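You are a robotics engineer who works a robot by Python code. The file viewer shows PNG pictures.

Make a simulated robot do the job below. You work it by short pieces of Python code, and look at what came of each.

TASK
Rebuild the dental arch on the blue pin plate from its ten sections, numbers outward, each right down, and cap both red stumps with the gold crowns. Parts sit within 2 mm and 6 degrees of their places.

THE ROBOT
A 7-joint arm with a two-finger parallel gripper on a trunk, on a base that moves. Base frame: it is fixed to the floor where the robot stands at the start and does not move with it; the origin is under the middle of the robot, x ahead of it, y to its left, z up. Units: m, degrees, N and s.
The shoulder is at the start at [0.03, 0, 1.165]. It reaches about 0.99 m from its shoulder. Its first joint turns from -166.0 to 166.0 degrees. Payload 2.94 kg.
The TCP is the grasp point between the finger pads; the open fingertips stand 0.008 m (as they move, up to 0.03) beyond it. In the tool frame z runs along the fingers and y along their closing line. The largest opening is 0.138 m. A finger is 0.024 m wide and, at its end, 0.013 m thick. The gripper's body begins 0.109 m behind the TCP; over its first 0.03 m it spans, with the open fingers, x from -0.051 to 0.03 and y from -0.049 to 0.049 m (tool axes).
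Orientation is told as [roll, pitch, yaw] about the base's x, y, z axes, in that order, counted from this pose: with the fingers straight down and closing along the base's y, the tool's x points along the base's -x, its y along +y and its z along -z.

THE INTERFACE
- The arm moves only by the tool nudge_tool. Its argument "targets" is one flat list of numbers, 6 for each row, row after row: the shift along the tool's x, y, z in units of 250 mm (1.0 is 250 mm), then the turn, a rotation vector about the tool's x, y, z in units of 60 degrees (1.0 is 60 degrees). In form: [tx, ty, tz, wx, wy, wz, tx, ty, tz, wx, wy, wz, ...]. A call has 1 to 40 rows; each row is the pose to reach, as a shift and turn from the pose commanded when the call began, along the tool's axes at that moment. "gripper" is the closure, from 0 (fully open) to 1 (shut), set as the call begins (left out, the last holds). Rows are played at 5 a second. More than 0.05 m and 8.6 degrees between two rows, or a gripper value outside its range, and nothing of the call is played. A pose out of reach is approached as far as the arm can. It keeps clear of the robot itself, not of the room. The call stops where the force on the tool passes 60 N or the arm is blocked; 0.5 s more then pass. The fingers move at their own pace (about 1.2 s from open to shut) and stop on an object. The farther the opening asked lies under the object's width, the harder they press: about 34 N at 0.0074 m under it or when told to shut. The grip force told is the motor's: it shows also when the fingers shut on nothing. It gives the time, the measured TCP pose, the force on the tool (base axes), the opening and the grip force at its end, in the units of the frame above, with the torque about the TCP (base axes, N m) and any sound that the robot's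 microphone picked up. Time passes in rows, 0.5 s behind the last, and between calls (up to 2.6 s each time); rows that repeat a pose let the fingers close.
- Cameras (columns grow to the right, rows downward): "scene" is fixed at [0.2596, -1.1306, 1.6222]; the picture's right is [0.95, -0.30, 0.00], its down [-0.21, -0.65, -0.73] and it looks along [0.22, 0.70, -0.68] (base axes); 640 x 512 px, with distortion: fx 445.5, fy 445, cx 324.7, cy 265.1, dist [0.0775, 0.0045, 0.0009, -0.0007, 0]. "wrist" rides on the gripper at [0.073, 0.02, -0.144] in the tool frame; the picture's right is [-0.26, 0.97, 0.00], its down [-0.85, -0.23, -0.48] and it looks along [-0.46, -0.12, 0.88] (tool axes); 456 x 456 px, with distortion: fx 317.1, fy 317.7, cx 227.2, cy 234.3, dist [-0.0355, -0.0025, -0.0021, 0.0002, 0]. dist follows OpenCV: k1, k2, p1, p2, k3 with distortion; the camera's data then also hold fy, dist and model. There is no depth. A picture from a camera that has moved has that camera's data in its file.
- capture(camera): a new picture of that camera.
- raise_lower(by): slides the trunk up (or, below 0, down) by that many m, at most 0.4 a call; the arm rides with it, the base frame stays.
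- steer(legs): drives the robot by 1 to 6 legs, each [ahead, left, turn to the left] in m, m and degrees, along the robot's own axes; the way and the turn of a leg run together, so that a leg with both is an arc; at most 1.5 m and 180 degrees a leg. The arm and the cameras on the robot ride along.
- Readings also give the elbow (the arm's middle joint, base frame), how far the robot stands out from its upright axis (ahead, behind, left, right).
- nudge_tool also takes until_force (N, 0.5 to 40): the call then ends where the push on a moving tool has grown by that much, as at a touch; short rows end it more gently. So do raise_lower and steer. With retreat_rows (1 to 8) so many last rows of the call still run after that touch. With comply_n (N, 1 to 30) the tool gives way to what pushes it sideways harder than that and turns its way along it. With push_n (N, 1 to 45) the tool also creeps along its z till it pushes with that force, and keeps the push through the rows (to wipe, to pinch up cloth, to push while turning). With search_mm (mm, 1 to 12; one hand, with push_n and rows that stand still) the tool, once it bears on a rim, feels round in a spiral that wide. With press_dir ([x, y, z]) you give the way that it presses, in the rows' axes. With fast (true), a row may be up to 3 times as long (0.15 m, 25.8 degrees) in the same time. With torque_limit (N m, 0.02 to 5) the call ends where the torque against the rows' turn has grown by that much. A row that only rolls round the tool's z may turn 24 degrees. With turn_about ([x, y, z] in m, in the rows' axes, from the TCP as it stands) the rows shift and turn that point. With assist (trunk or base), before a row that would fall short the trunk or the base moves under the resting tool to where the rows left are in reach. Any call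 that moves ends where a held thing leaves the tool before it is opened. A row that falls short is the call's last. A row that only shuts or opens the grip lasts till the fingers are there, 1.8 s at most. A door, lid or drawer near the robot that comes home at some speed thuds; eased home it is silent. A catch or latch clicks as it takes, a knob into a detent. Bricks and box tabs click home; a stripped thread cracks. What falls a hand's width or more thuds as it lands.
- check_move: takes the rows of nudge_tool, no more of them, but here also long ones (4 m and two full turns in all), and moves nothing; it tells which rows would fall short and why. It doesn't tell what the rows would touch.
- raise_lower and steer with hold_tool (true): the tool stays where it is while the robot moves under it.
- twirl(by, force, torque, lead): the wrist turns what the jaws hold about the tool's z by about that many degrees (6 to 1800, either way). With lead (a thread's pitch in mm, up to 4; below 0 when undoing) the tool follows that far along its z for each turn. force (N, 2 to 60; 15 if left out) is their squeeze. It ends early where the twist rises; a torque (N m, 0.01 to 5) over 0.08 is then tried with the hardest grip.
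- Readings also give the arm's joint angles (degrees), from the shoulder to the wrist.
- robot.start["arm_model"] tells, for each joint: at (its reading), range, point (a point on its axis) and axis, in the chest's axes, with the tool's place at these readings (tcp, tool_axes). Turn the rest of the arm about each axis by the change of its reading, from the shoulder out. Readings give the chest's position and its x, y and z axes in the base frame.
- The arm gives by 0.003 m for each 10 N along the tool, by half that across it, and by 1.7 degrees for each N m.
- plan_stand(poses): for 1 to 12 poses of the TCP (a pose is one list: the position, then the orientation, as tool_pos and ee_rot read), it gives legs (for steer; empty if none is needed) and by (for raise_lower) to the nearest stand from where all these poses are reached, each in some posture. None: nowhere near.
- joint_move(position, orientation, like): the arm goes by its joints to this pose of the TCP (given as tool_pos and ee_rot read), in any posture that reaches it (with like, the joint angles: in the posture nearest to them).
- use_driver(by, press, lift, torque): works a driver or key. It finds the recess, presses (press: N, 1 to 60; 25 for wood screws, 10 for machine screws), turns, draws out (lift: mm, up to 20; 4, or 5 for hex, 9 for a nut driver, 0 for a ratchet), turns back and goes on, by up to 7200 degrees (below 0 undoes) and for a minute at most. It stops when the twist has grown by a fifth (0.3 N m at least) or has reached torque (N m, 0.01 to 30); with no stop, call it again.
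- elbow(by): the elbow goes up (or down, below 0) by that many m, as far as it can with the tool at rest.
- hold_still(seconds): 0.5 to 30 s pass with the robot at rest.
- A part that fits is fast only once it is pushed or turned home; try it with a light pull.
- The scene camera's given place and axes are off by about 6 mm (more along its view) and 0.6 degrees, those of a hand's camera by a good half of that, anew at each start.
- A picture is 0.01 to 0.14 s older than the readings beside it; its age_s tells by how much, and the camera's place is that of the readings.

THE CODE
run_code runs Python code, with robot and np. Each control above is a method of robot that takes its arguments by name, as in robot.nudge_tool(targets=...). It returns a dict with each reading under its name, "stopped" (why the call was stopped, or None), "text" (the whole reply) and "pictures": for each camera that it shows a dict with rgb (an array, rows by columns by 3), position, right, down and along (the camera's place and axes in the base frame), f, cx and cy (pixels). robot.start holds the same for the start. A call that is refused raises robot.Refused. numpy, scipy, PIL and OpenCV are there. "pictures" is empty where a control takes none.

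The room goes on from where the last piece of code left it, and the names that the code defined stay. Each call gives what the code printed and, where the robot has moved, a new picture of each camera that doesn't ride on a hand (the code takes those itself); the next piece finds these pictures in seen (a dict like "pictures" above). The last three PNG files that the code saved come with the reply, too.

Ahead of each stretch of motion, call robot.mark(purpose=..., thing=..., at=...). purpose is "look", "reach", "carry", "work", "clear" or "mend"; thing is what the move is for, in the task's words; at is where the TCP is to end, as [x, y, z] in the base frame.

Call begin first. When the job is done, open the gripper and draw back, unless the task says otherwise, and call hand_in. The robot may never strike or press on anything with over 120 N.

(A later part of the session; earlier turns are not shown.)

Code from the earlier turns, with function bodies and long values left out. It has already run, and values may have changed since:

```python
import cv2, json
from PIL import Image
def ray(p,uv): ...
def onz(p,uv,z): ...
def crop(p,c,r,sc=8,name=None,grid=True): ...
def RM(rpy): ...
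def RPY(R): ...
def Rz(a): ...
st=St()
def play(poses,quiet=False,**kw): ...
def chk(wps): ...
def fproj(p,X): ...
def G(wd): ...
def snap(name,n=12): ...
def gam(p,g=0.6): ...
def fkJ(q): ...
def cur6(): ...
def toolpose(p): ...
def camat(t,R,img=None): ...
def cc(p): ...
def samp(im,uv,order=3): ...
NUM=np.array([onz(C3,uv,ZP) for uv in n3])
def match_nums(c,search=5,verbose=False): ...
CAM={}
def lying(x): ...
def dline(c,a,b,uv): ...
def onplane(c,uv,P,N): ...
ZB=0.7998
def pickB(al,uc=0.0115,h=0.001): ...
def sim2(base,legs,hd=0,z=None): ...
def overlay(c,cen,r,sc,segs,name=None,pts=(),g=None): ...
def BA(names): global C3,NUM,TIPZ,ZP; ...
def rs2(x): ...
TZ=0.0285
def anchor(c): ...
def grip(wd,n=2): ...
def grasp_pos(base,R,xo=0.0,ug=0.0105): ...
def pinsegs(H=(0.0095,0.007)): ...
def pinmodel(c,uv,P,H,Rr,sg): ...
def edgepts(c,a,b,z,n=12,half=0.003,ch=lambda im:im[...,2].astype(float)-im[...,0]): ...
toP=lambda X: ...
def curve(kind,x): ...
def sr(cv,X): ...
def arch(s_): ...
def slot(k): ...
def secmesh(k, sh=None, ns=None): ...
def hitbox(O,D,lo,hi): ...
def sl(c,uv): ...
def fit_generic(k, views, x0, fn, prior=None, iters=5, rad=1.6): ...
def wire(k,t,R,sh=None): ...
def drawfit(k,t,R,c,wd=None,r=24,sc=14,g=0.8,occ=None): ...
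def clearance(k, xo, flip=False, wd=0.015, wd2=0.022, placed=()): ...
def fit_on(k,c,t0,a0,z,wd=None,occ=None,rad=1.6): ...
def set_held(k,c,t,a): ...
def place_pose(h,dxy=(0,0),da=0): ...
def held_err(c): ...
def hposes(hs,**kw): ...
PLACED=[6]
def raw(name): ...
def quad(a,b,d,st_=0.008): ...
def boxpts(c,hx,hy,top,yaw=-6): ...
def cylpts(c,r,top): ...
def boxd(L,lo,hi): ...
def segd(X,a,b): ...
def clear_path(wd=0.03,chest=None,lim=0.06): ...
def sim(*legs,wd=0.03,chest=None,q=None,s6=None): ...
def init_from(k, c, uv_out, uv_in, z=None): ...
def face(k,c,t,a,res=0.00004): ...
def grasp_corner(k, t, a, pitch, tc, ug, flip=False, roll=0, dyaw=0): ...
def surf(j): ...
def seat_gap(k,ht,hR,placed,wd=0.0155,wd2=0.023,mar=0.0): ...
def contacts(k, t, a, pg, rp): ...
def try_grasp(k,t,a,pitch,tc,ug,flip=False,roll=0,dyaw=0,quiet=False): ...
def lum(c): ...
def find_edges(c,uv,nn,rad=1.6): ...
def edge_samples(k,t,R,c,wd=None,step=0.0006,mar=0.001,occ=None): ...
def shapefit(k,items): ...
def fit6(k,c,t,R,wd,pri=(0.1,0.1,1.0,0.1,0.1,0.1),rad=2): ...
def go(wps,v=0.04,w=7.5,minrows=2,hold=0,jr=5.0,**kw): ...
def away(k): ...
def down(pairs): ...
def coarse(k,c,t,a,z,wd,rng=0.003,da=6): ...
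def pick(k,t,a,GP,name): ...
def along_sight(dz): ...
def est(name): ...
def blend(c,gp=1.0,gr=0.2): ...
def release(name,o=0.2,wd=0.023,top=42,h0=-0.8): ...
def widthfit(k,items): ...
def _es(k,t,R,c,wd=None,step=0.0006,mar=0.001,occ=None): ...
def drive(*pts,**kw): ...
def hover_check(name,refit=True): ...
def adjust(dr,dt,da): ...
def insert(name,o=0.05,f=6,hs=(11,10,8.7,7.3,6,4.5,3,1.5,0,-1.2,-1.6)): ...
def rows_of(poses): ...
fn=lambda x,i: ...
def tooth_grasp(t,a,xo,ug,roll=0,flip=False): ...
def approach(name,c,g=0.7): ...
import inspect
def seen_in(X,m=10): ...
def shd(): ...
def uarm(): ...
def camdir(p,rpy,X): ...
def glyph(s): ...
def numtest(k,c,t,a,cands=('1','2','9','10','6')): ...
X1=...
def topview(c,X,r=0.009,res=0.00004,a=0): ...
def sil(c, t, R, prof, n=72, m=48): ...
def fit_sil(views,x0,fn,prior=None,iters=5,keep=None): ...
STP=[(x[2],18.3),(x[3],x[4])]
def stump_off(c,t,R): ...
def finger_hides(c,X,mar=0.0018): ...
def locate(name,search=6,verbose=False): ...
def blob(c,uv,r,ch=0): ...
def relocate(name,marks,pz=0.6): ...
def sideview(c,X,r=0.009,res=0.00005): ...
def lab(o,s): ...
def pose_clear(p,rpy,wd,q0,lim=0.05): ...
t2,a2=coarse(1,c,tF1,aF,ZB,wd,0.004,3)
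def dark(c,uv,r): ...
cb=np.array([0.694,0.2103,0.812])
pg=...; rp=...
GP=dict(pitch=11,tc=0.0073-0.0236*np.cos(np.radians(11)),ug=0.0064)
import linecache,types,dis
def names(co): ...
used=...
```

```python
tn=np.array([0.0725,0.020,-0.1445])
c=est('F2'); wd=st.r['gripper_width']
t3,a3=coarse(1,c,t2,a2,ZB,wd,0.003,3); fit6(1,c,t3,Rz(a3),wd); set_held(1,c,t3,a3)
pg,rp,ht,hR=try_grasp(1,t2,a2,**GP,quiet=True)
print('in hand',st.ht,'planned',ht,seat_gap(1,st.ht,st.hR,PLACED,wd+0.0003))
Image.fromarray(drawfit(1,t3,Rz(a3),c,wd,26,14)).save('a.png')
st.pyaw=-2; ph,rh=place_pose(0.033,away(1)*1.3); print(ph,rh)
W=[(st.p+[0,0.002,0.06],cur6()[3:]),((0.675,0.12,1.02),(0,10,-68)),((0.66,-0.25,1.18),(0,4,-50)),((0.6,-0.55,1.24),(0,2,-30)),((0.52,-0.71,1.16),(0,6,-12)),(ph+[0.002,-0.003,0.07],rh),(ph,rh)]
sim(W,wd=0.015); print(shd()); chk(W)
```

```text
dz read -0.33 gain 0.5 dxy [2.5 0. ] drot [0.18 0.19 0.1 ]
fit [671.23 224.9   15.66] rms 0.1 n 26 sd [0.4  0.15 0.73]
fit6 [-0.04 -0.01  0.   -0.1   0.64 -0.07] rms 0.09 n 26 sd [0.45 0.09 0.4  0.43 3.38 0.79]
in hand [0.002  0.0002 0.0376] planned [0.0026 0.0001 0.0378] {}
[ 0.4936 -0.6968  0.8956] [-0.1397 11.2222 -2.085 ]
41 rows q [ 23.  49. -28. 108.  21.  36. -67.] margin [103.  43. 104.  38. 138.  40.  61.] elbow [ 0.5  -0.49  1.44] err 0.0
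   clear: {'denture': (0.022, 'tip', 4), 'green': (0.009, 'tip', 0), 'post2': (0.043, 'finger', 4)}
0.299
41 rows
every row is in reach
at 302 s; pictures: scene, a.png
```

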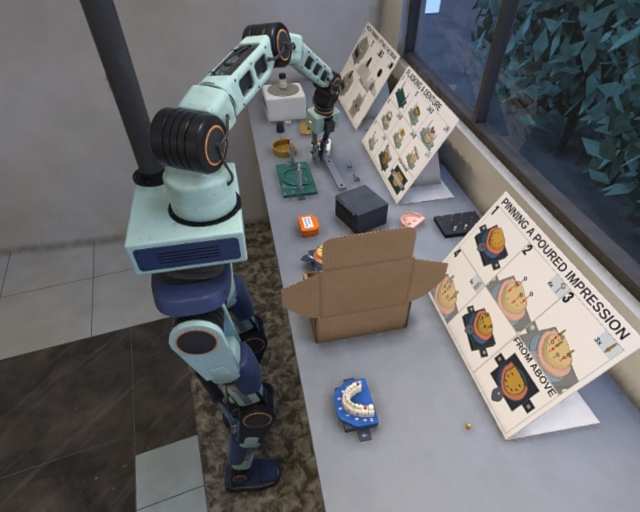

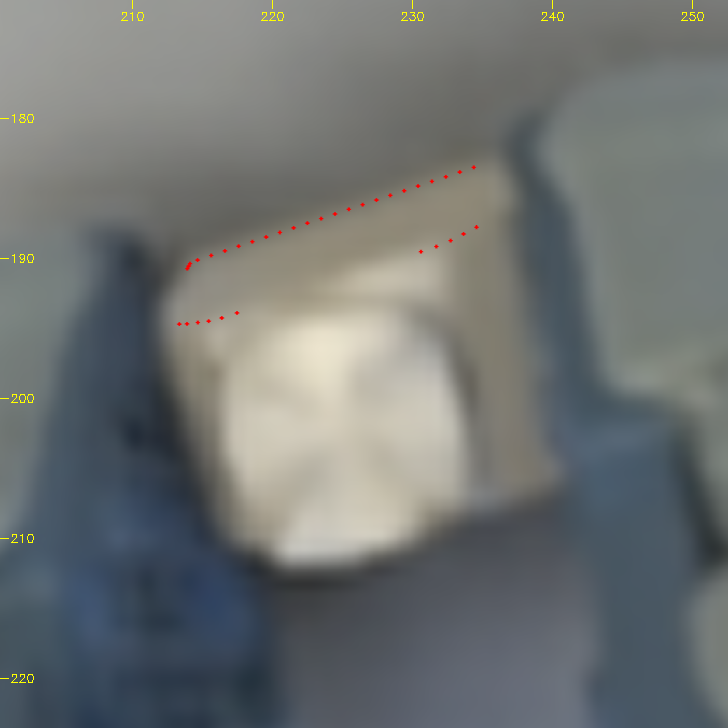

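```python
robot.mark(purpose='carry',thing='arch section 1',at=place_pose(0)[0].tolist())
r=go(W)
if not r['stopped']: c=hover_check('P1')
```

```text
split at [  0.6   -0.54   1.24   0.     2.   -30.46]
t 308.3 stop None pos [0.601, -0.5443, 1.2414] rot [0.0, 1.9, -30.7] F [-0.2, 0.0, -0.6] T [0.02, 0.02, -0.01] w 0.015 gf 24.0 q [-8.4, 6.7, -37.1, 101.1, 4.0, 75.5, -5.2] base [0.2279, -0.325, -6.3] chest [0.2293, -0.3271, 1.226]
   > joints allow a turn about the tool's z of: [230.0, -170.0]
   > stops so far: 2
   meas-cmd mm [-0.6  0.4  1.4]
t 311.8 stop None pos [0.4927, -0.6971, 0.8981] rot [-0.4, 11.2, -2.1] F [0.0, -0.2, -0.1] T [0.0, 0.01, -0.01] w 0.015 gf 23.9 q [23.1, 48.4, -28.5, 108.5, 21.0, 36.3, -66.3] base [0.2279, -0.325, -6.3] chest [0.2292, -0.3269, 1.2253]
   > joints allow a turn about the tool's z of: [270.0, -170.0]
   > stops so far: 2
   meas-cmd mm [-0.9 -0.3  2.5]
locate [2, 3, 4, 5] d [-0.09 -0.43 -0.13 -0.   -0.   -0.12] rms px 0.03
  true [ 0.4934 -0.6977  0.8979] [-0.45 11.23 -2.28] true-cmd mm [-0.24 -0.84  2.23] deg [-0.3   0.02 -0.14]
section vs place (out,tang,up) mm [-0.92 -1.08 35.23] rot [ 0.01  0.3  -0.14]
in-hand refit [ 0.21 -0.05  0.63] 0.26 27 [0.28 0.06 0.7 ]
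at 312 s; pictures: scene, a.png
```

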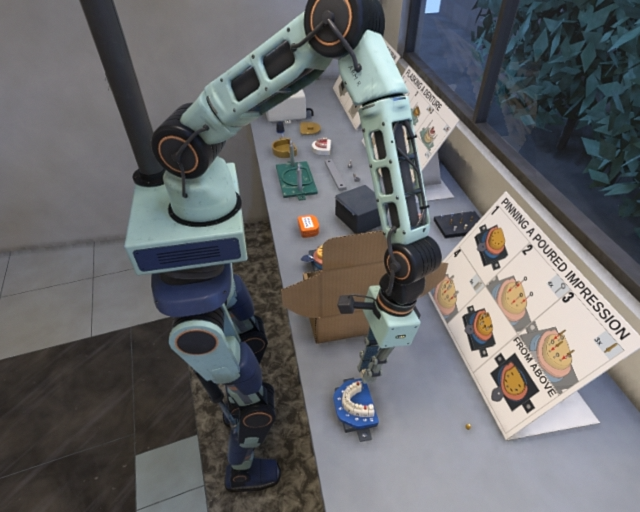

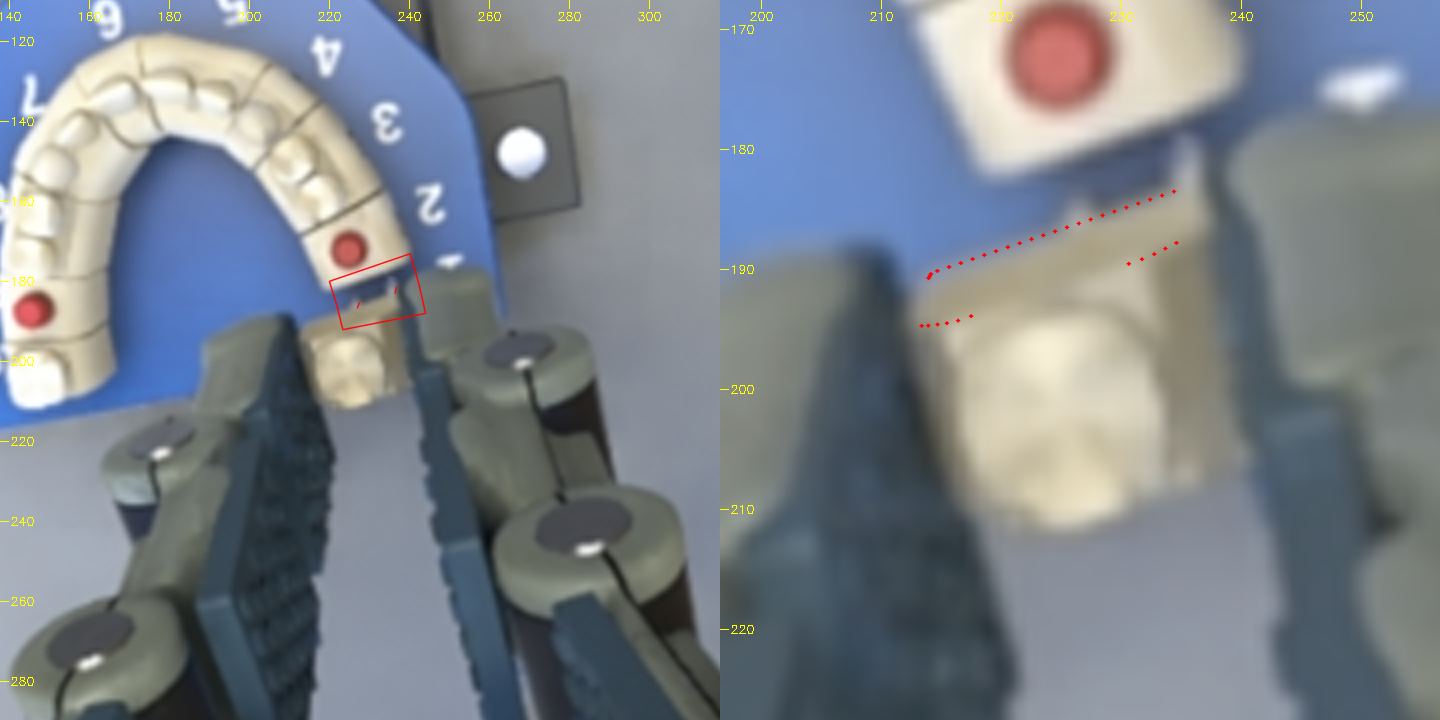

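```python
adjust(-0.1,-0.02,0.2)
c=approach('P1b',c)
```

```text
t 313.4 stop None pos [0.4937, -0.6956, 0.8745] rot [-0.4, 11.2, -2.1] F [0.0, 0.3, -0.1] T [0.0, 0.0, 0.01] w 0.015 gf 24.1 q [23.5, 51.4, -27.8, 108.0, 23.5, 34.1, -67.8] base [0.2279, -0.3249, -6.3] chest [0.2292, -0.327, 1.2258]
   > joints allow a turn about the tool's z of: [270.0, -170.0]
   > stops so far: 2
   meas-cmd mm [1.3 1.2 0.4]
locate [2, 3, 4, 5] d [-0.45 -0.01  0.38 -0.    0.01 -0.14] rms px 0.04
  true [ 0.4925 -0.6964  0.8751] [-0.36 11.24 -2.23] true-cmd mm [0.15 0.39 1.01] deg [-0.21  0.02  0.09]
section vs place (out,tang,up) mm [ 0.24 -0.18 12.52] rot [0.02 0.21 0.09]
at 313 s; pictures: scene, a.png
```

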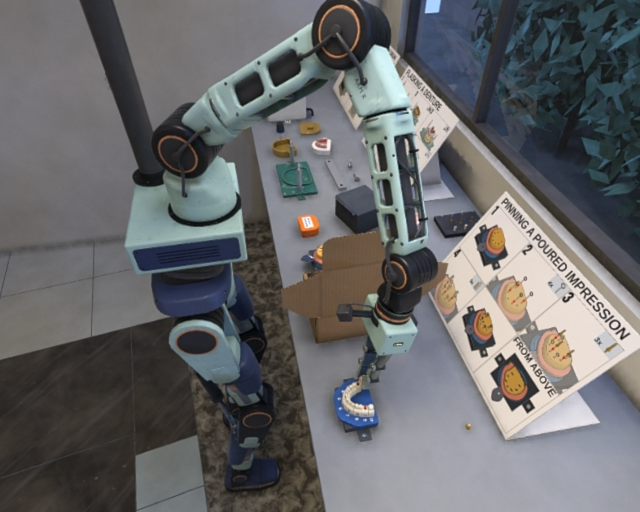

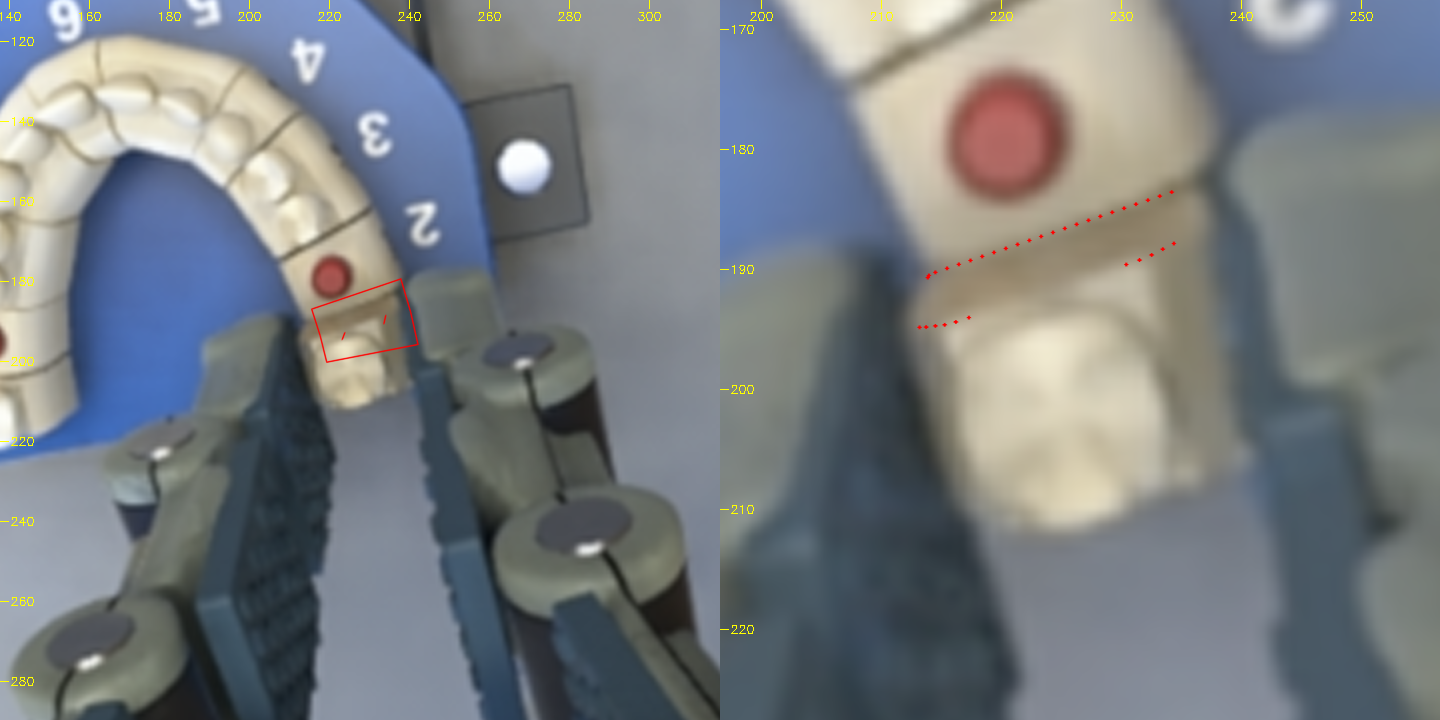

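```python
blend(c,0.75); c=insert('P1c',o=0.05,f=5,hs=(11,10,8.7,7.3,6,4.5,3,1.5,0.2,-0.7,-1.0))
```

```text
t 316.4 stop stopped in row 11: the force on the tool changed by as much as was asked; the commanded pose now lies on the row's line, as far along as the tool got pos [0.4916, -0.6964, 0.864] rot [-0.4, 11.2, -2.1] F [0.6, -0.8, 0.7] T [-0.02, -0.03, 0.03] w 0.015 gf 23.7 q [24.2, 52.7, -26.9, 107.5, 23.8, 33.1, -67.9] base [0.2279, -0.325, -6.3] chest [0.2292, -0.327, 1.2258]
   > joints allow a turn about the tool's z of: [270.0, -170.0]
   > stops so far: 2
   > stopped in row 11: the force on the tool changed by as much as was asked; the commanded pose now lies on the row's line, as far along as the tool got
   meas-cmd mm [0. 0. 0.]
locate [2, 3, 4, 5] d [ 0.76 -0.25  0.24 -0.    0.   -0.11] rms px 0.03
  true [ 0.4922 -0.6968  0.8642] [-0.36 11.22 -2.26] true-cmd mm [ 0.59 -0.36  0.17] deg [ 0.04  0.02 -0.16]
section vs place (out,tang,up) mm [-0.09  0.12  1.54] rot [-0.    0.21  0.07]
at 316 s; pictures: scene, a.png
```

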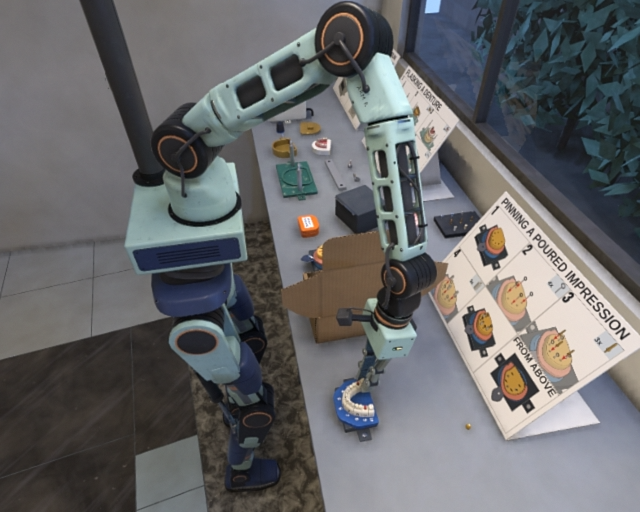

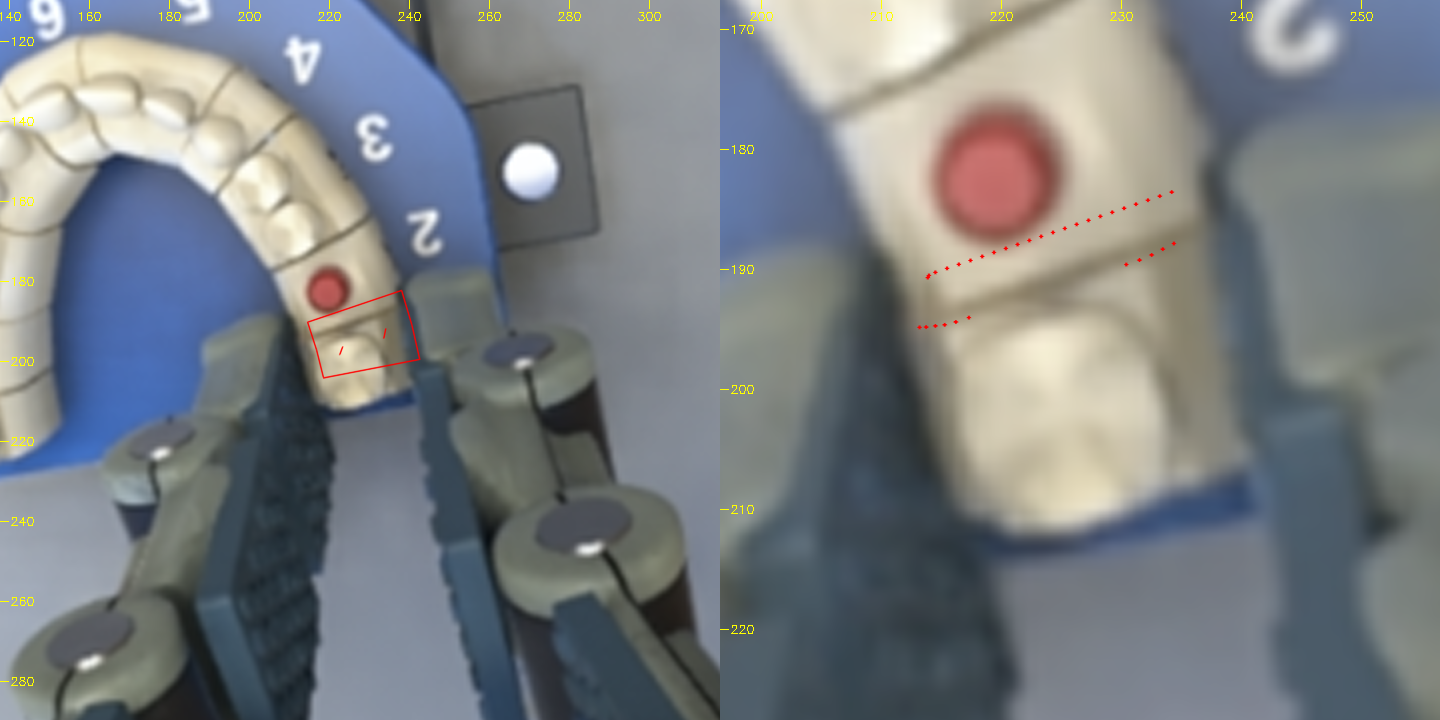

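```python
blend(c,1,1); t_,R_=held_err(c); st.bias=(t_-slot(1)[0])[:2]
c=release('P1d',o=0.0,h0=(t_-slot(1)[0])[2]*1000); st.bias=np.zeros(2)
fit6(1,c,slot(1)[0],Rz(slot(1)[1]),0.0227)
```

```text
section vs place (out,tang,up) mm [-0.09  0.12  1.54] rot [-0.    0.21  0.07]
t 318.3 stop None pos [0.4916, -0.6961, 0.9048] rot [0.1, 10.9, -2.1] F [0.2, -0.1, -0.8] T [-0.05, 0.02, 0.05] w 0.023 gf 0.0 q [22.9, 47.5, -29.1, 108.8, 21.4, 37.2, -67.2] base [0.2279, -0.3249, -6.3] chest [0.2293, -0.327, 1.2258]
   > joints allow a turn about the tool's z of: [270.0, -170.0]
   > stops so far: 2
   meas-cmd mm [-0.6  0.8  0.2]
locate [2, 3, 4, 5, 6] d [-0.37 -0.53 -0.33  0.   -0.01  0.07] rms px 0.04
  true [ 0.4913 -0.6965  0.9044] [ 0.1  10.96 -2.03] true-cmd mm [-0.88  0.39 -0.22] deg [ 0.22 -0.27  0.21]
fit6 [-0.14  0.72  0.21 -0.09  1.1  -0.96] rms 0.32 n 49 sd [0.09 0.2  0.58 0.8  0.57 0.86]
at 318 s; pictures: scene, a.png
```

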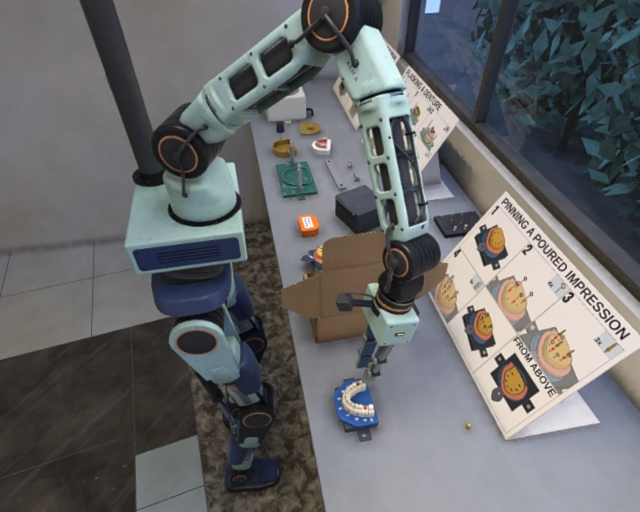

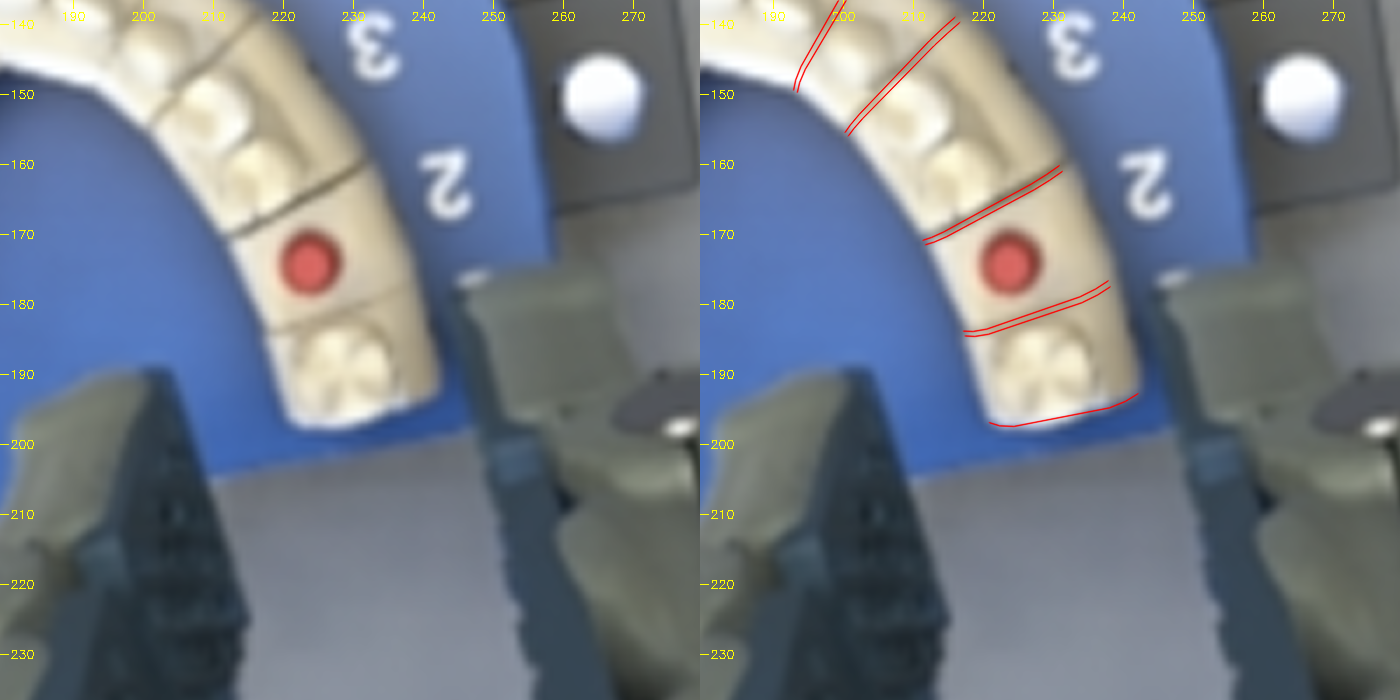

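```python
NV=['B4','B3','P4','P4b','P4c','P4d','W3','C1','C2','C3']
def gold(c,uv,r):
    im=c['rgb'].astype(float); return blob(dict(rgb=(im[...,0]-im[...,2])[...,None]),uv,r)
cen=[]
for n_ in NV:
    cc_=CAM[n_]; d_=np.linalg.norm(X1-cc_['position']); u_=gold(cc_,fproj(cc_,X1)[0],0.009*330/d_); o_,r_=ray(cc_,u_); e_=np.cross([0,0,1],r_); e_/=np.linalg.norm(e_); cen.append((o_+r_*d_,e_,np.cross(r_,e_)))
def fn_(x,i): return (cen[i][0]+(cen[i][1]*x[5+2*i]+cen[i][2]*x[6+2*i])/1e3-[0,0,x[4]/2e3],np.eye(3),[(x[0],0),(x[1],x[4]*0.35),(x[2],x[4]*0.7),(x[3],x[4])])
xx,ee=fit_sil([CAM[n_] for n_ in NV],[4,4.6,4.3,3,7.5]+[0.01]*20,fn_); print(xx[:5].round(2),ee); CRP=fn_(xx,0)[2]
def enh(o):
    o=o.astype(float); g=o[...,:2].mean(2); lo,hi=np.percentile(g[110:340,110:340],[15,99.5]); return np.clip((g-lo)/(hi-lo)*255,0,255).astype(np.uint8)
Image.fromarray(np.hstack([enh(topview(CAM[NV[i]],fn_(xx,i)[0]+[0,0,0.0065],0.00675,0.00003)) for i in(7,8,9)])).save('a.png')
```

```text
[4.01 4.56 4.3  2.94 7.81] 0.14618204227330994
at 318 s; pictures: a.png
```

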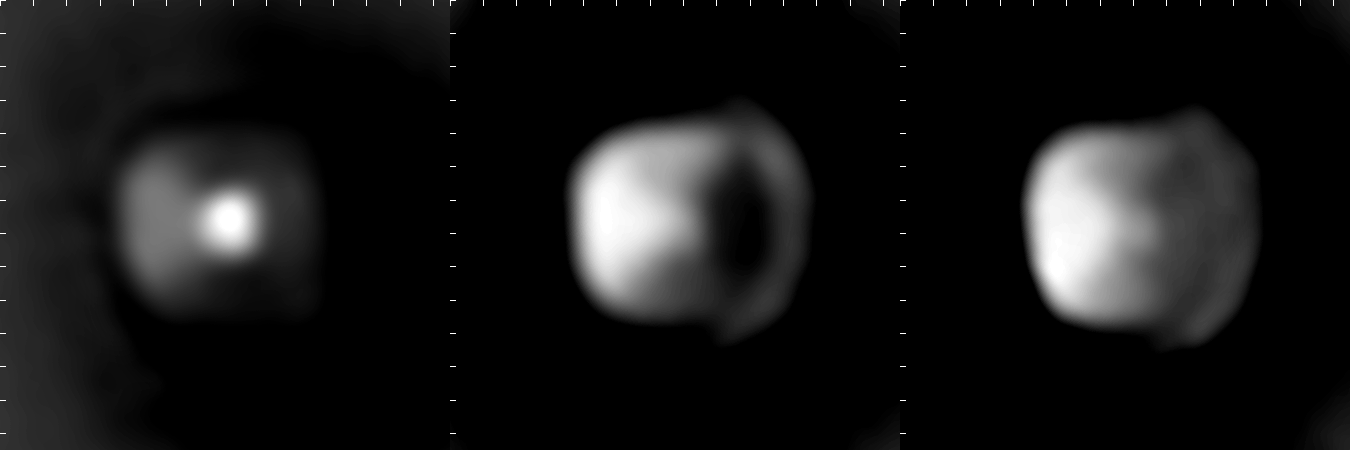

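```python
def crown_grasp(t,yaw,pitch=33,tcn=-0.001,zc=0.0008):
    R=RM((0,pitch,yaw)); ex=Rz(yaw)@[-1,0,0]; return t+ex*tcn+[0,0,zc]-R@[-0.0118,0,TZ],np.array([0,pitch,yaw],float)
def stump(k): p,a=slot(k); return p+Rz(a)@[-0.00033,0.0001,0.0183]
tK=np.r_[X1[:2],ZB]; pg,rp=crown_grasp(tK,-178); pp_,rp_=crown_grasp(stump(2),slot(2)[1]-270); print(pg,pp_,rp_)
W=[((0.515,-0.745,0.95),(0,12,-30)),((0.585,-0.81,0.95),(0,22,-125)),(pg+[-0.006,0,0.06],rp+[0,-1,4]),(pg+[0,0,0.022],rp)]
sim(W,wd=0.018); print(uarm()); chk(W)
sim(W,[(pg,rp)],[(pg+[-0.01,0.005,0.06],rp),(pp_+[0.01,-0.005,0.04],rp_),(pp_,rp_)],wd=0.018)
```

```text
[ 0.6468 -0.8238  0.8309] [ 0.466  -0.698   0.8756] [   0.       33.     -173.5608]
29 rows q [ 37.  69. -32.  84.  90.  55.  53.] margin [127.  49. 106.  38.  74.  35. 105.] elbow [ 0.5  -0.58  1.33] err 0.0
   clear: {'poster1': (0.048, 'tip', 149)}
{'lid': np.float64(0.122), 'poster1': np.float64(0.409), 'poster2': np.float64(0.642)}
29 rows
every row is in reach
29 rows q [ 37.  69. -32.  84.  90.  55.  53.] margin [127.  49. 106.  38.  74.  35. 105.] elbow [ 0.5  -0.58  1.33] err 0.0
   clear: {'poster1': (0.048, 'tip', 149)}
4 rows q [ 38.  71. -31.  83.  91.  54.  52.] margin [126.  47. 115.  63.  73.  60. 119.] elbow [ 0.5  -0.59  1.31] err 0.0001
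   clear: {'poster1': (0.038, 'tip', 149)}
18 rows q [ 43.  56. -36. 121.  93.  61.  16.] margin [121.  47. 109.  25.  71.  54. 118.] elbow [ 0.45 -0.58  1.4 ] err 0.0
   clear: {'poster1': (0.038, 'tip', 0)}
at 318 s; pictures: scene
```

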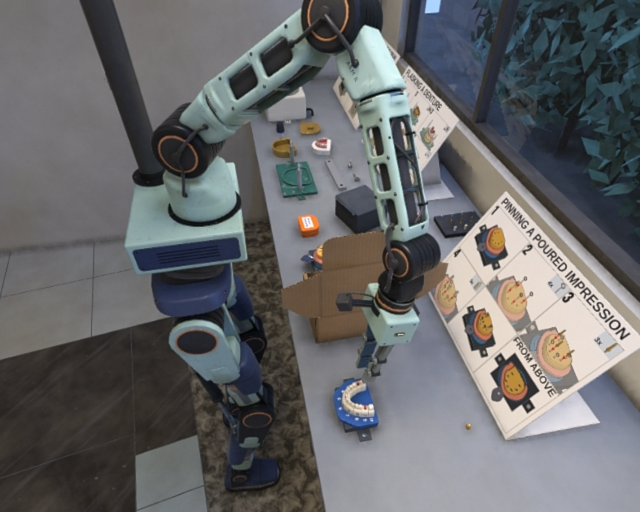

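```python
robot.mark(purpose='reach',thing='gold crown',at=pg.tolist())
r=go(W,jr=5.5)
V=snap('K1'); c=est('K1')
def fit_crown(c,t0,keep=None):
    x,e=fit_sil([c],[0.01,0.01],lambda x,i:(t0+np.r_[x,0]/1e3,np.eye(3),CRP),keep=keep); print('crown',(t0+np.r_[x,0]/1e3).round(4),round(e,2)); return t0+np.r_[x,0]/1e3
def draw_sil(c,items,cen,r=24,sc=15,g=0.8):
    o=crop(gam(c,g),cen,r,sc); x0=np.array([int(round(cen[0]-r)),int(round(cen[1]-r))])
    for t,R,prof,col in items:
        for u in (sil(c,t,R,prof)[0]-x0)*sc+(sc-1)/2: cv2.circle(o,tuple((u*16).round().astype(int).tolist()),24,col,-1,cv2.LINE_AA,4)
    return o
u_=gold(c,fproj(c,tK+[0,0,0.004])[0],14); tK=fit_crown(c,onz(c,u_,ZB+0.0035)-[0,0,0.0035])
Image.fromarray(np.hstack([cv2.resize(V['rgb'],(720,720),interpolation=cv2.INTER_CUBIC),draw_sil(c,[(tK,np.eye(3),CRP,(255,0,0))],u_)])).save('a.png')
```

```text
t 324.1 stop None pos [0.6457, -0.8233, 0.8509] rot [-0.1, 32.9, -177.9] F [0.1, 0.0, 0.3] T [0.05, 0.01, 0.0] w 0.023 gf 0.0 q [36.5, 69.0, -32.5, 84.3, 90.2, 54.9, 53.3] base [0.2279, -0.325, -6.3] chest [0.2294, -0.327, 1.2259]
   > joints allow a turn about the tool's z of: [110.0, -220.0]
   > stops so far: 2
   meas-cmd mm [-1.1  0.5 -2. ]
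dz read -1.27 gain 0.55 dxy [-0.7  0.6] drot [0.05 0.09 0.09]
crown [ 0.6546 -0.8242  0.7998] 0.18
at 324 s; pictures: scene, a.png
```

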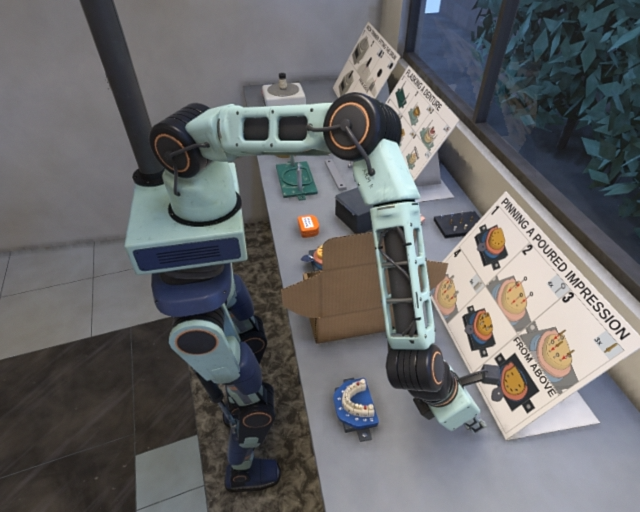

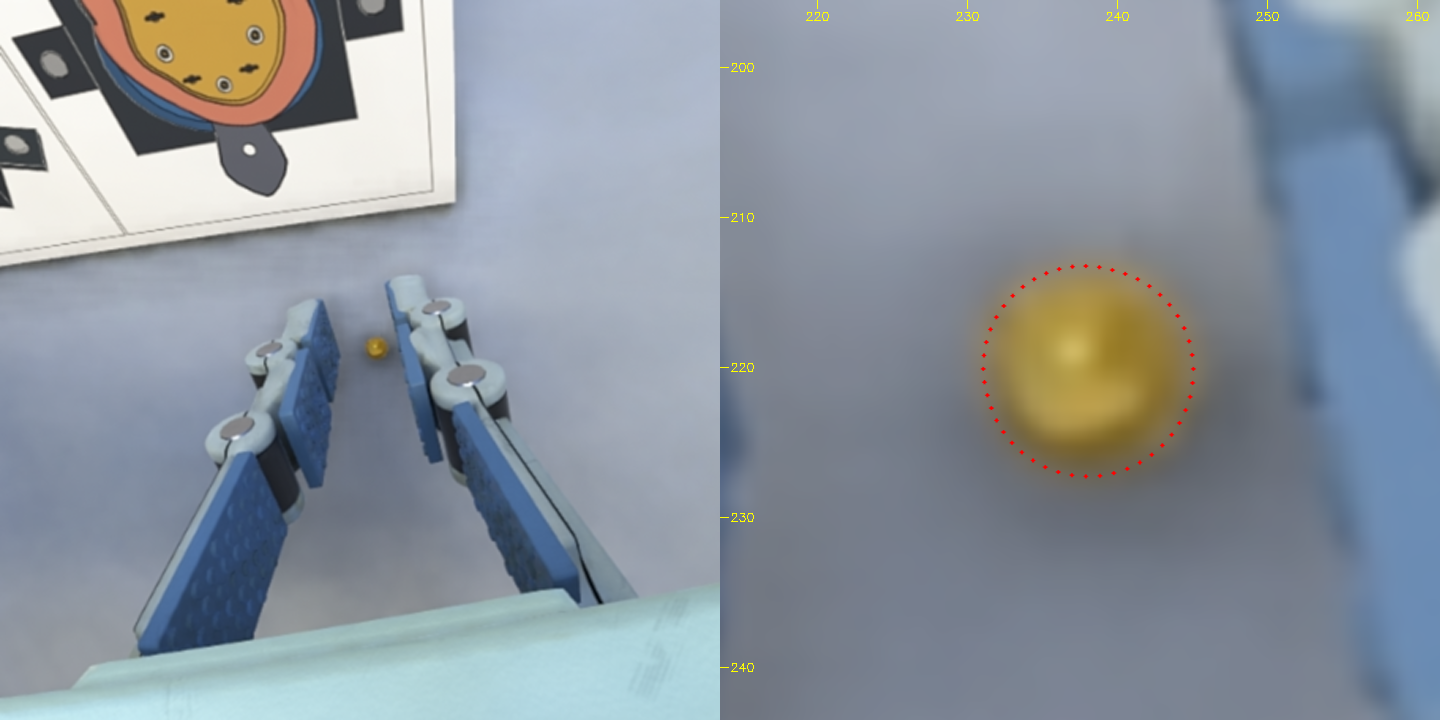

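```python
pg,rp=crown_grasp(tK,-178,zc=0); R=RM(rp)
r=play([(pg+[0,0,h/1000],R) for h in(18,13.5,9,5.5,3,1.6,0.8,0,-0.7,-1.4,-2.1,-2.6)],until_force=3)
V=snap('K2'); print(toolpose(V)[0]-pg)
if r['stopped']: st.p,st.R=toolpose(V); st.last=st.p.copy()
c=est('K2'); u_=gold(c,fproj(c,tK+[0,0,0.004])[0],14); tK2=fit_crown(c,onz(c,u_,ZB+0.0035)-[0,0,0.0035])
print('corner vs crown',((c['t']+c['R']@[-0.0118,0,TZ]-tK2)*1e3).round(2))
Image.fromarray(draw_sil(c,[(tK2,np.eye(3),CRP,(255,0,0))],u_,32,12)).save('a.png')
```

```text
t 326.5 stop stopped in row 9: the force on the tool changed by as much as was asked; the commanded pose now lies on the row's line, as far along as the tool got pos [0.6478, -0.8234, 0.8317] rot [0.0, 32.9, -178.4] F [0.0, 0.4, 0.9] T [0.0, -0.01, -0.02] w 0.023 gf 0.0 q [37.3, 71.4, -31.2, 82.8, 91.5, 53.6, 52.5] base [0.2279, -0.325, -6.3] chest [0.2292, -0.3269, 1.2259]
   > joints allow a turn about the tool's z of: [120.0, -220.0]
   > stops so far: 2
   > stopped in row 9: the force on the tool changed by as much as was asked; the commanded pose now lies on the row's line, as far along as the tool got
   meas-cmd mm [0. 0. 0.]
[-0.0007  0.0007  0.0013]
dz read 0.0 gain 0.37 dxy [0. 0.] drot [0. 0. 0.]
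crown [ 0.6546 -0.8233  0.7998] 0.17
corner vs crown [-1.85 -0.32  1.24]
at 326 s; pictures: scene, a.png
```

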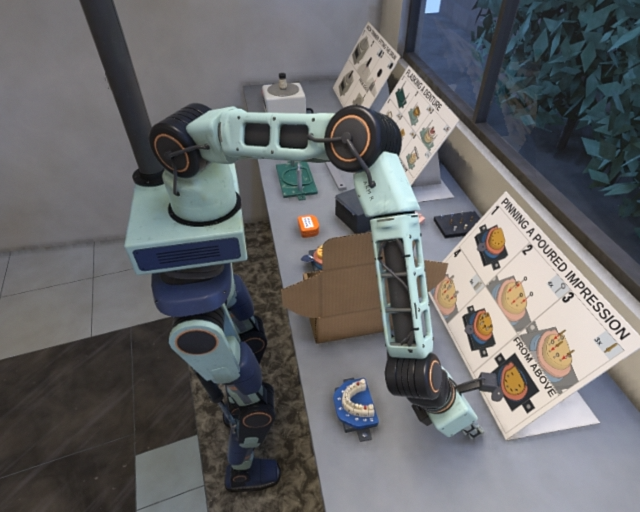

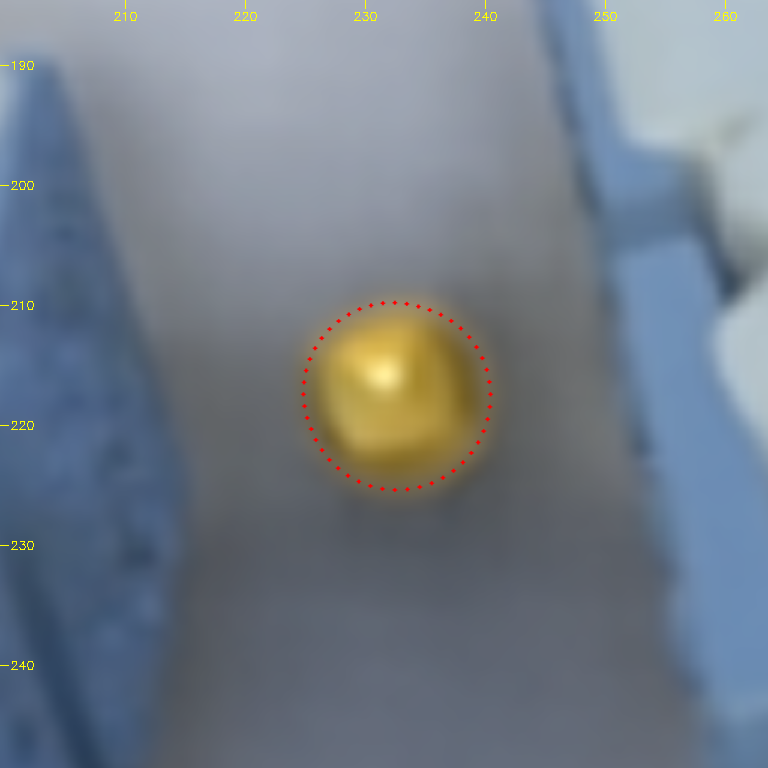

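```python
print(fproj(c,c['t']+np.array([[-0.0118,-0.0115,TZ],[0.0118,-0.0115,TZ]])@c['R'].T))
zt=st.p[2]; p_=st.p+[0.0006,0.0002,0.0004]
r=play([(p_,st.R)]*3,gripper=G(0.0045))
V=snap('K3'); c=est('K3')
Image.fromarray(draw_sil(c,[(tK2,np.eye(3),CRP,(255,0,0))],u_,32,12)).save('a.png')
```

```text
[[215.5266 225.3616]
 [203.8628 189.258 ]]
t 327.6 stop None pos [0.6474, -0.825, 0.8307] rot [0.0, 32.9, -178.4] F [0.1, -1.3, -1.0] T [-0.02, -0.03, -0.01] w 0.0092 gf 16.1 q [37.3, 71.5, -31.2, 82.6, 91.4, 53.6, 52.8] base [0.2279, -0.3249, -6.3] chest [0.2292, -0.327, 1.2259]
   > mean force: [-0.29, -0.03, 0.31]
   > joints allow a turn about the tool's z of: [120.0, -220.0]
   > stops so far: 2
   meas-cmd mm [-0.4 -1.5 -1.1]
dz read -0.61 gain 0.3 dxy [ 0.1 -1.1] drot [ 0.04  0.07 -0.04]
at 328 s; pictures: scene, a.png
```

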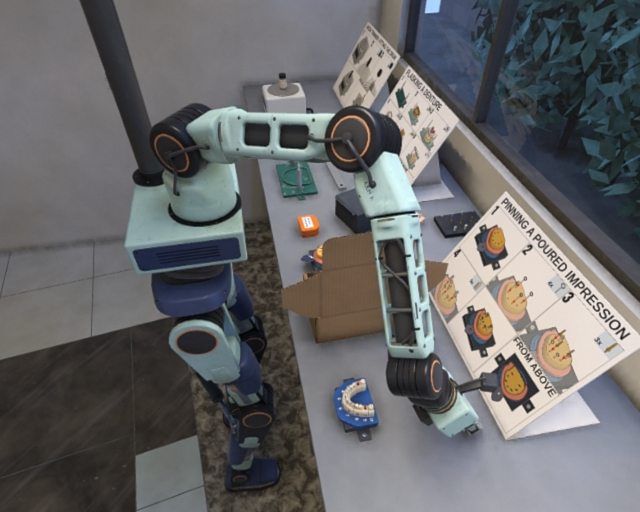

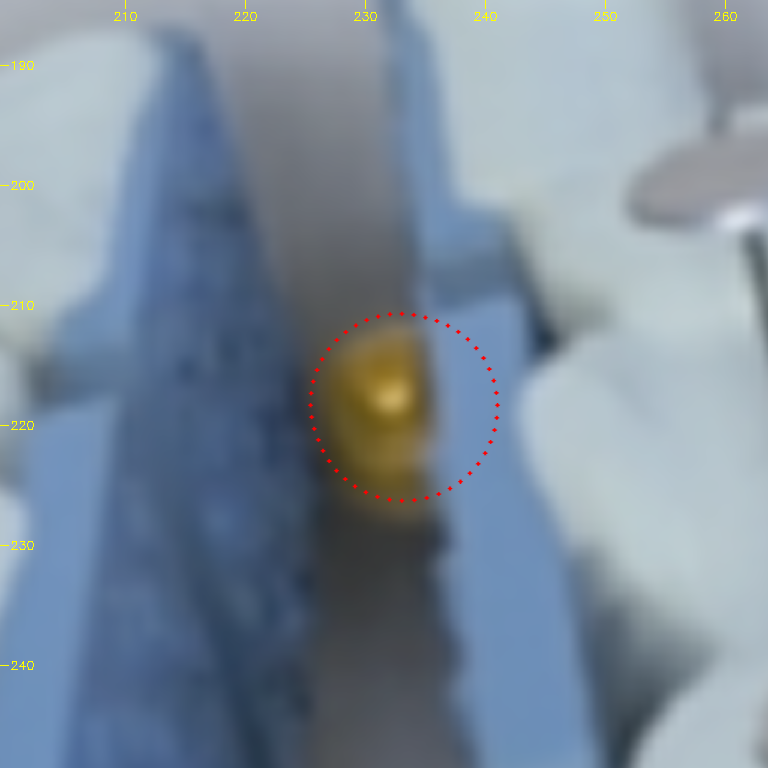

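```python
keepL=lambda uv,nn:(uv[:,0]<233.2+(uv[:,1]-210)*0.09)*1.0
def crown_in_hand(c,ht,hR):
    def fn(x,i): return (c['t']+c['R']@(ht+hR@np.r_[x,0]/1e3),c['R']@hR,CRP)
    x,e=fit_sil([c],[0.01,0.01],fn,prior=lambda x:np.array([3*(x[1]+ht[1]*1e3)]),keep=keepL); print('in-hand shift',x.round(2),round(e,2)); return ht+hR@np.r_[x,0]/1e3
hRk=c['R'].T@Rz(-178.4); htk=c['R'].T@(tK2+[0,0,0.0007]-c['t']); print(htk,hRk.round(2))
htk=crown_in_hand(c,htk,hRk); print(htk)
def cpose(k,h,dxy=(0,0)):
    R=Rz(slot(k)[1]+st.cf)@hRk.T; return stump(k)+st.sd+[dxy[0],dxy[1],h/1000]-R@htk,R
def crown_check(name,k):
    snap(name); c=locate(name,8); t=c['t']+c['R']@htk
    print('crown vs stump (out,tang,up) mm',(Rz(slot(k)[1]).T@(t-stump(k)-st.sd)*1e3).round(2)); crown_in_hand(c,htk,hRk)
    Image.fromarray(np.hstack([crop(c,(228,215),90,4),draw_sil(c,[(t,c['R']@hRk,CRP,(255,0,0)),(stump(k)+st.sd,np.eye(3),STP,(0,255,0))],(233,218),30,12)])).save('a.png'); return c
for n_ in('P1','P1b','P1c','P1d'): print(n_,stump_off(CAM[n_],slot(2)[0],Rz(slot(2)[1])))
st.cf=90; st.sd=np.zeros(3); ph,Rh=cpose(2,14); rh=RPY(Rh); r6=cur6(); print(ph,rh,r6)
W=[(st.p+[-0.002,0.001,0.04],r6[3:]),((0.58,-0.78,0.92),(r6[3:]+rh)/2),(ph+[0.012,-0.008,0.022],rh),(ph+[0,0,0.005],rh),(ph,rh)]
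sim(W,wd=0.01); chk(W)
robot.mark(purpose='carry',thing='gold crown',at=cpose(2,0)[0].tolist())
r=go(W,v=0.03)
if not r['stopped']: c=crown_check('K4',2)
```

```text
[-0.0111 -0.0001  0.0298] [[-0.84  0.    0.54]
 [ 0.    1.   -0.  ]
 [-0.54 -0.   -0.84]]
in-hand shift [0.75 0.09] 0.13
[-0.0118  0.      0.0294]
P1 (array([-0.165 ,  0.1094]), np.float64(0.061238486321422474))
P1b (array([-0.151 ,  0.1009]), np.float64(0.07842219680512323))
P1c (array([-0.1067,  0.174 ]), np.float64(0.1272810370753832))
P1d (array([-0.1106,  0.2179]), np.float64(0.07709720290234233))
[ 0.4665 -0.6979  0.8896] [  -0.0142   32.8231 -173.5804] [   0.6478   -0.8235    0.8316    0.0235   32.8749 -178.3659]
16 rows q [ 42.  54. -37. 122.  92.  61.  18.] margin [122.  47. 109.  25.  72.  54. 118.] elbow [ 0.45 -0.57  1.41] err 0.0
   clear: {'poster1': (0.038, 'tip', 0)}
16 rows
every row is in reach
t 331.1 stop None pos [0.4661, -0.6975, 0.8893] rot [-0.4, 33.0, -173.9] F [0.5, -0.1, -1.1] T [0.02, 0.0, 0.0] w 0.0092 gf 15.7 q [43.0, 54.0, -36.2, 121.7, 90.8, 60.6, 18.2] base [0.2279, -0.325, -6.3] chest [0.2286, -0.3264, 1.2261]
   > joints allow a turn about the tool's z of: [150.0, -190.0]
   > stops so far: 2
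   meas-cmd mm [-0.4  0.4 -0.3]
no numbers seen
  true [ 0.4663 -0.6973  0.8899] [  -0.42   32.97 -173.84] true-cmd mm [-0.17  0.59  0.35] deg [ 0.35 -0.11 -0.04]
crown vs stump (out,tang,up) mm [ 0.78  0.02 14.37]
in-hand shift [-0.13 -0.04] 0.25
at 331 s; pictures: scene, a.png
```

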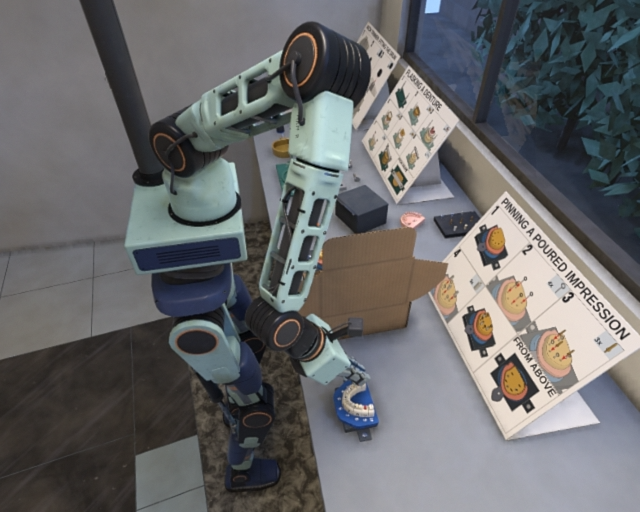

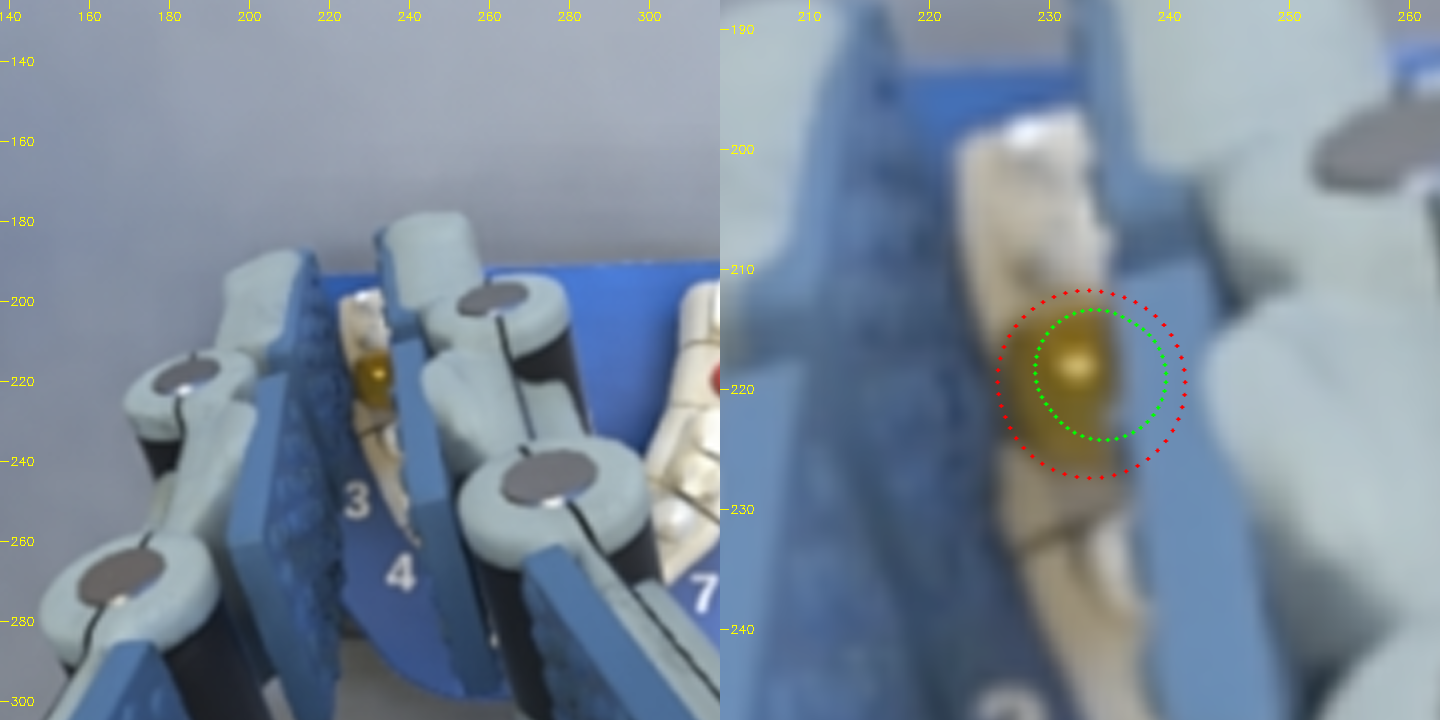

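```python
_fh=finger_hides; finger_hides=lambda c,X:np.zeros(len(X),bool)
c=locate('K4',8,True); t=c['t']+c['R']@htk; st.sd=Rz(slot(2)[1])@[0.00018,0.00007,0]
print((Rz(slot(2)[1]).T@(t-stump(2)-st.sd)*1e3).round(2),stump_off(c,slot(9)[0],Rz(slot(9)[1])))
for n_ in('P1','P1b','P1d','P10d'): print(n_,stump_off(CAM[n_],slot(9)[0],Rz(slot(9)[1])))
segs=sum([wire(j,slot(j)[0],Rz(slot(j)[1]))[:2] for j in PLACED],[])
Image.fromarray(overlay(c,(295,240),(90,60),8,[s_[1:7] for s_ in segs],pts=NUM)).save('a.png')
```

```text
1 [11.32 -9.8 ] 0.552
2 [ 7.95 -3.36] 0.415
3 [-2.27 -0.66] 0.87
4 [-2.06 -0.73] 0.994
5 [-1.08 -1.09] 0.466
6 [  2.24 -10.93] 0.452
7 [-2.04 -0.51] 0.898
8 [-1.87 -0.54] 0.926
9 [-1.59 -0.57] 0.806
10 [-1.8  -0.71] 0.748
locate [4] d [-0.66 -1.36 -0.01 -0.    0.    0.  ] rms px 0.0
  true [ 0.4657 -0.6987  0.8899] [  -0.42   32.97 -173.84] true-cmd mm [-0.83 -0.78  0.35] deg [ 0.35 -0.11 -0.04]
[-0.68  0.76 14.36] (array([-0.2919, -0.0738]), np.float64(0.08778387138982238))
P1 (array([-0.21  , -0.1735]), np.float64(0.1294551306290644))
P1b (array([-0.3682, -0.1789]), np.float64(0.1035886352915466))
P1d (array([-0.33  , -0.1381]), np.float64(0.07871006884626848))
P10d (array([-0.2084, -0.289 ]), np.float64(0.22485688197351242))
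at 331 s; pictures: a.png
```

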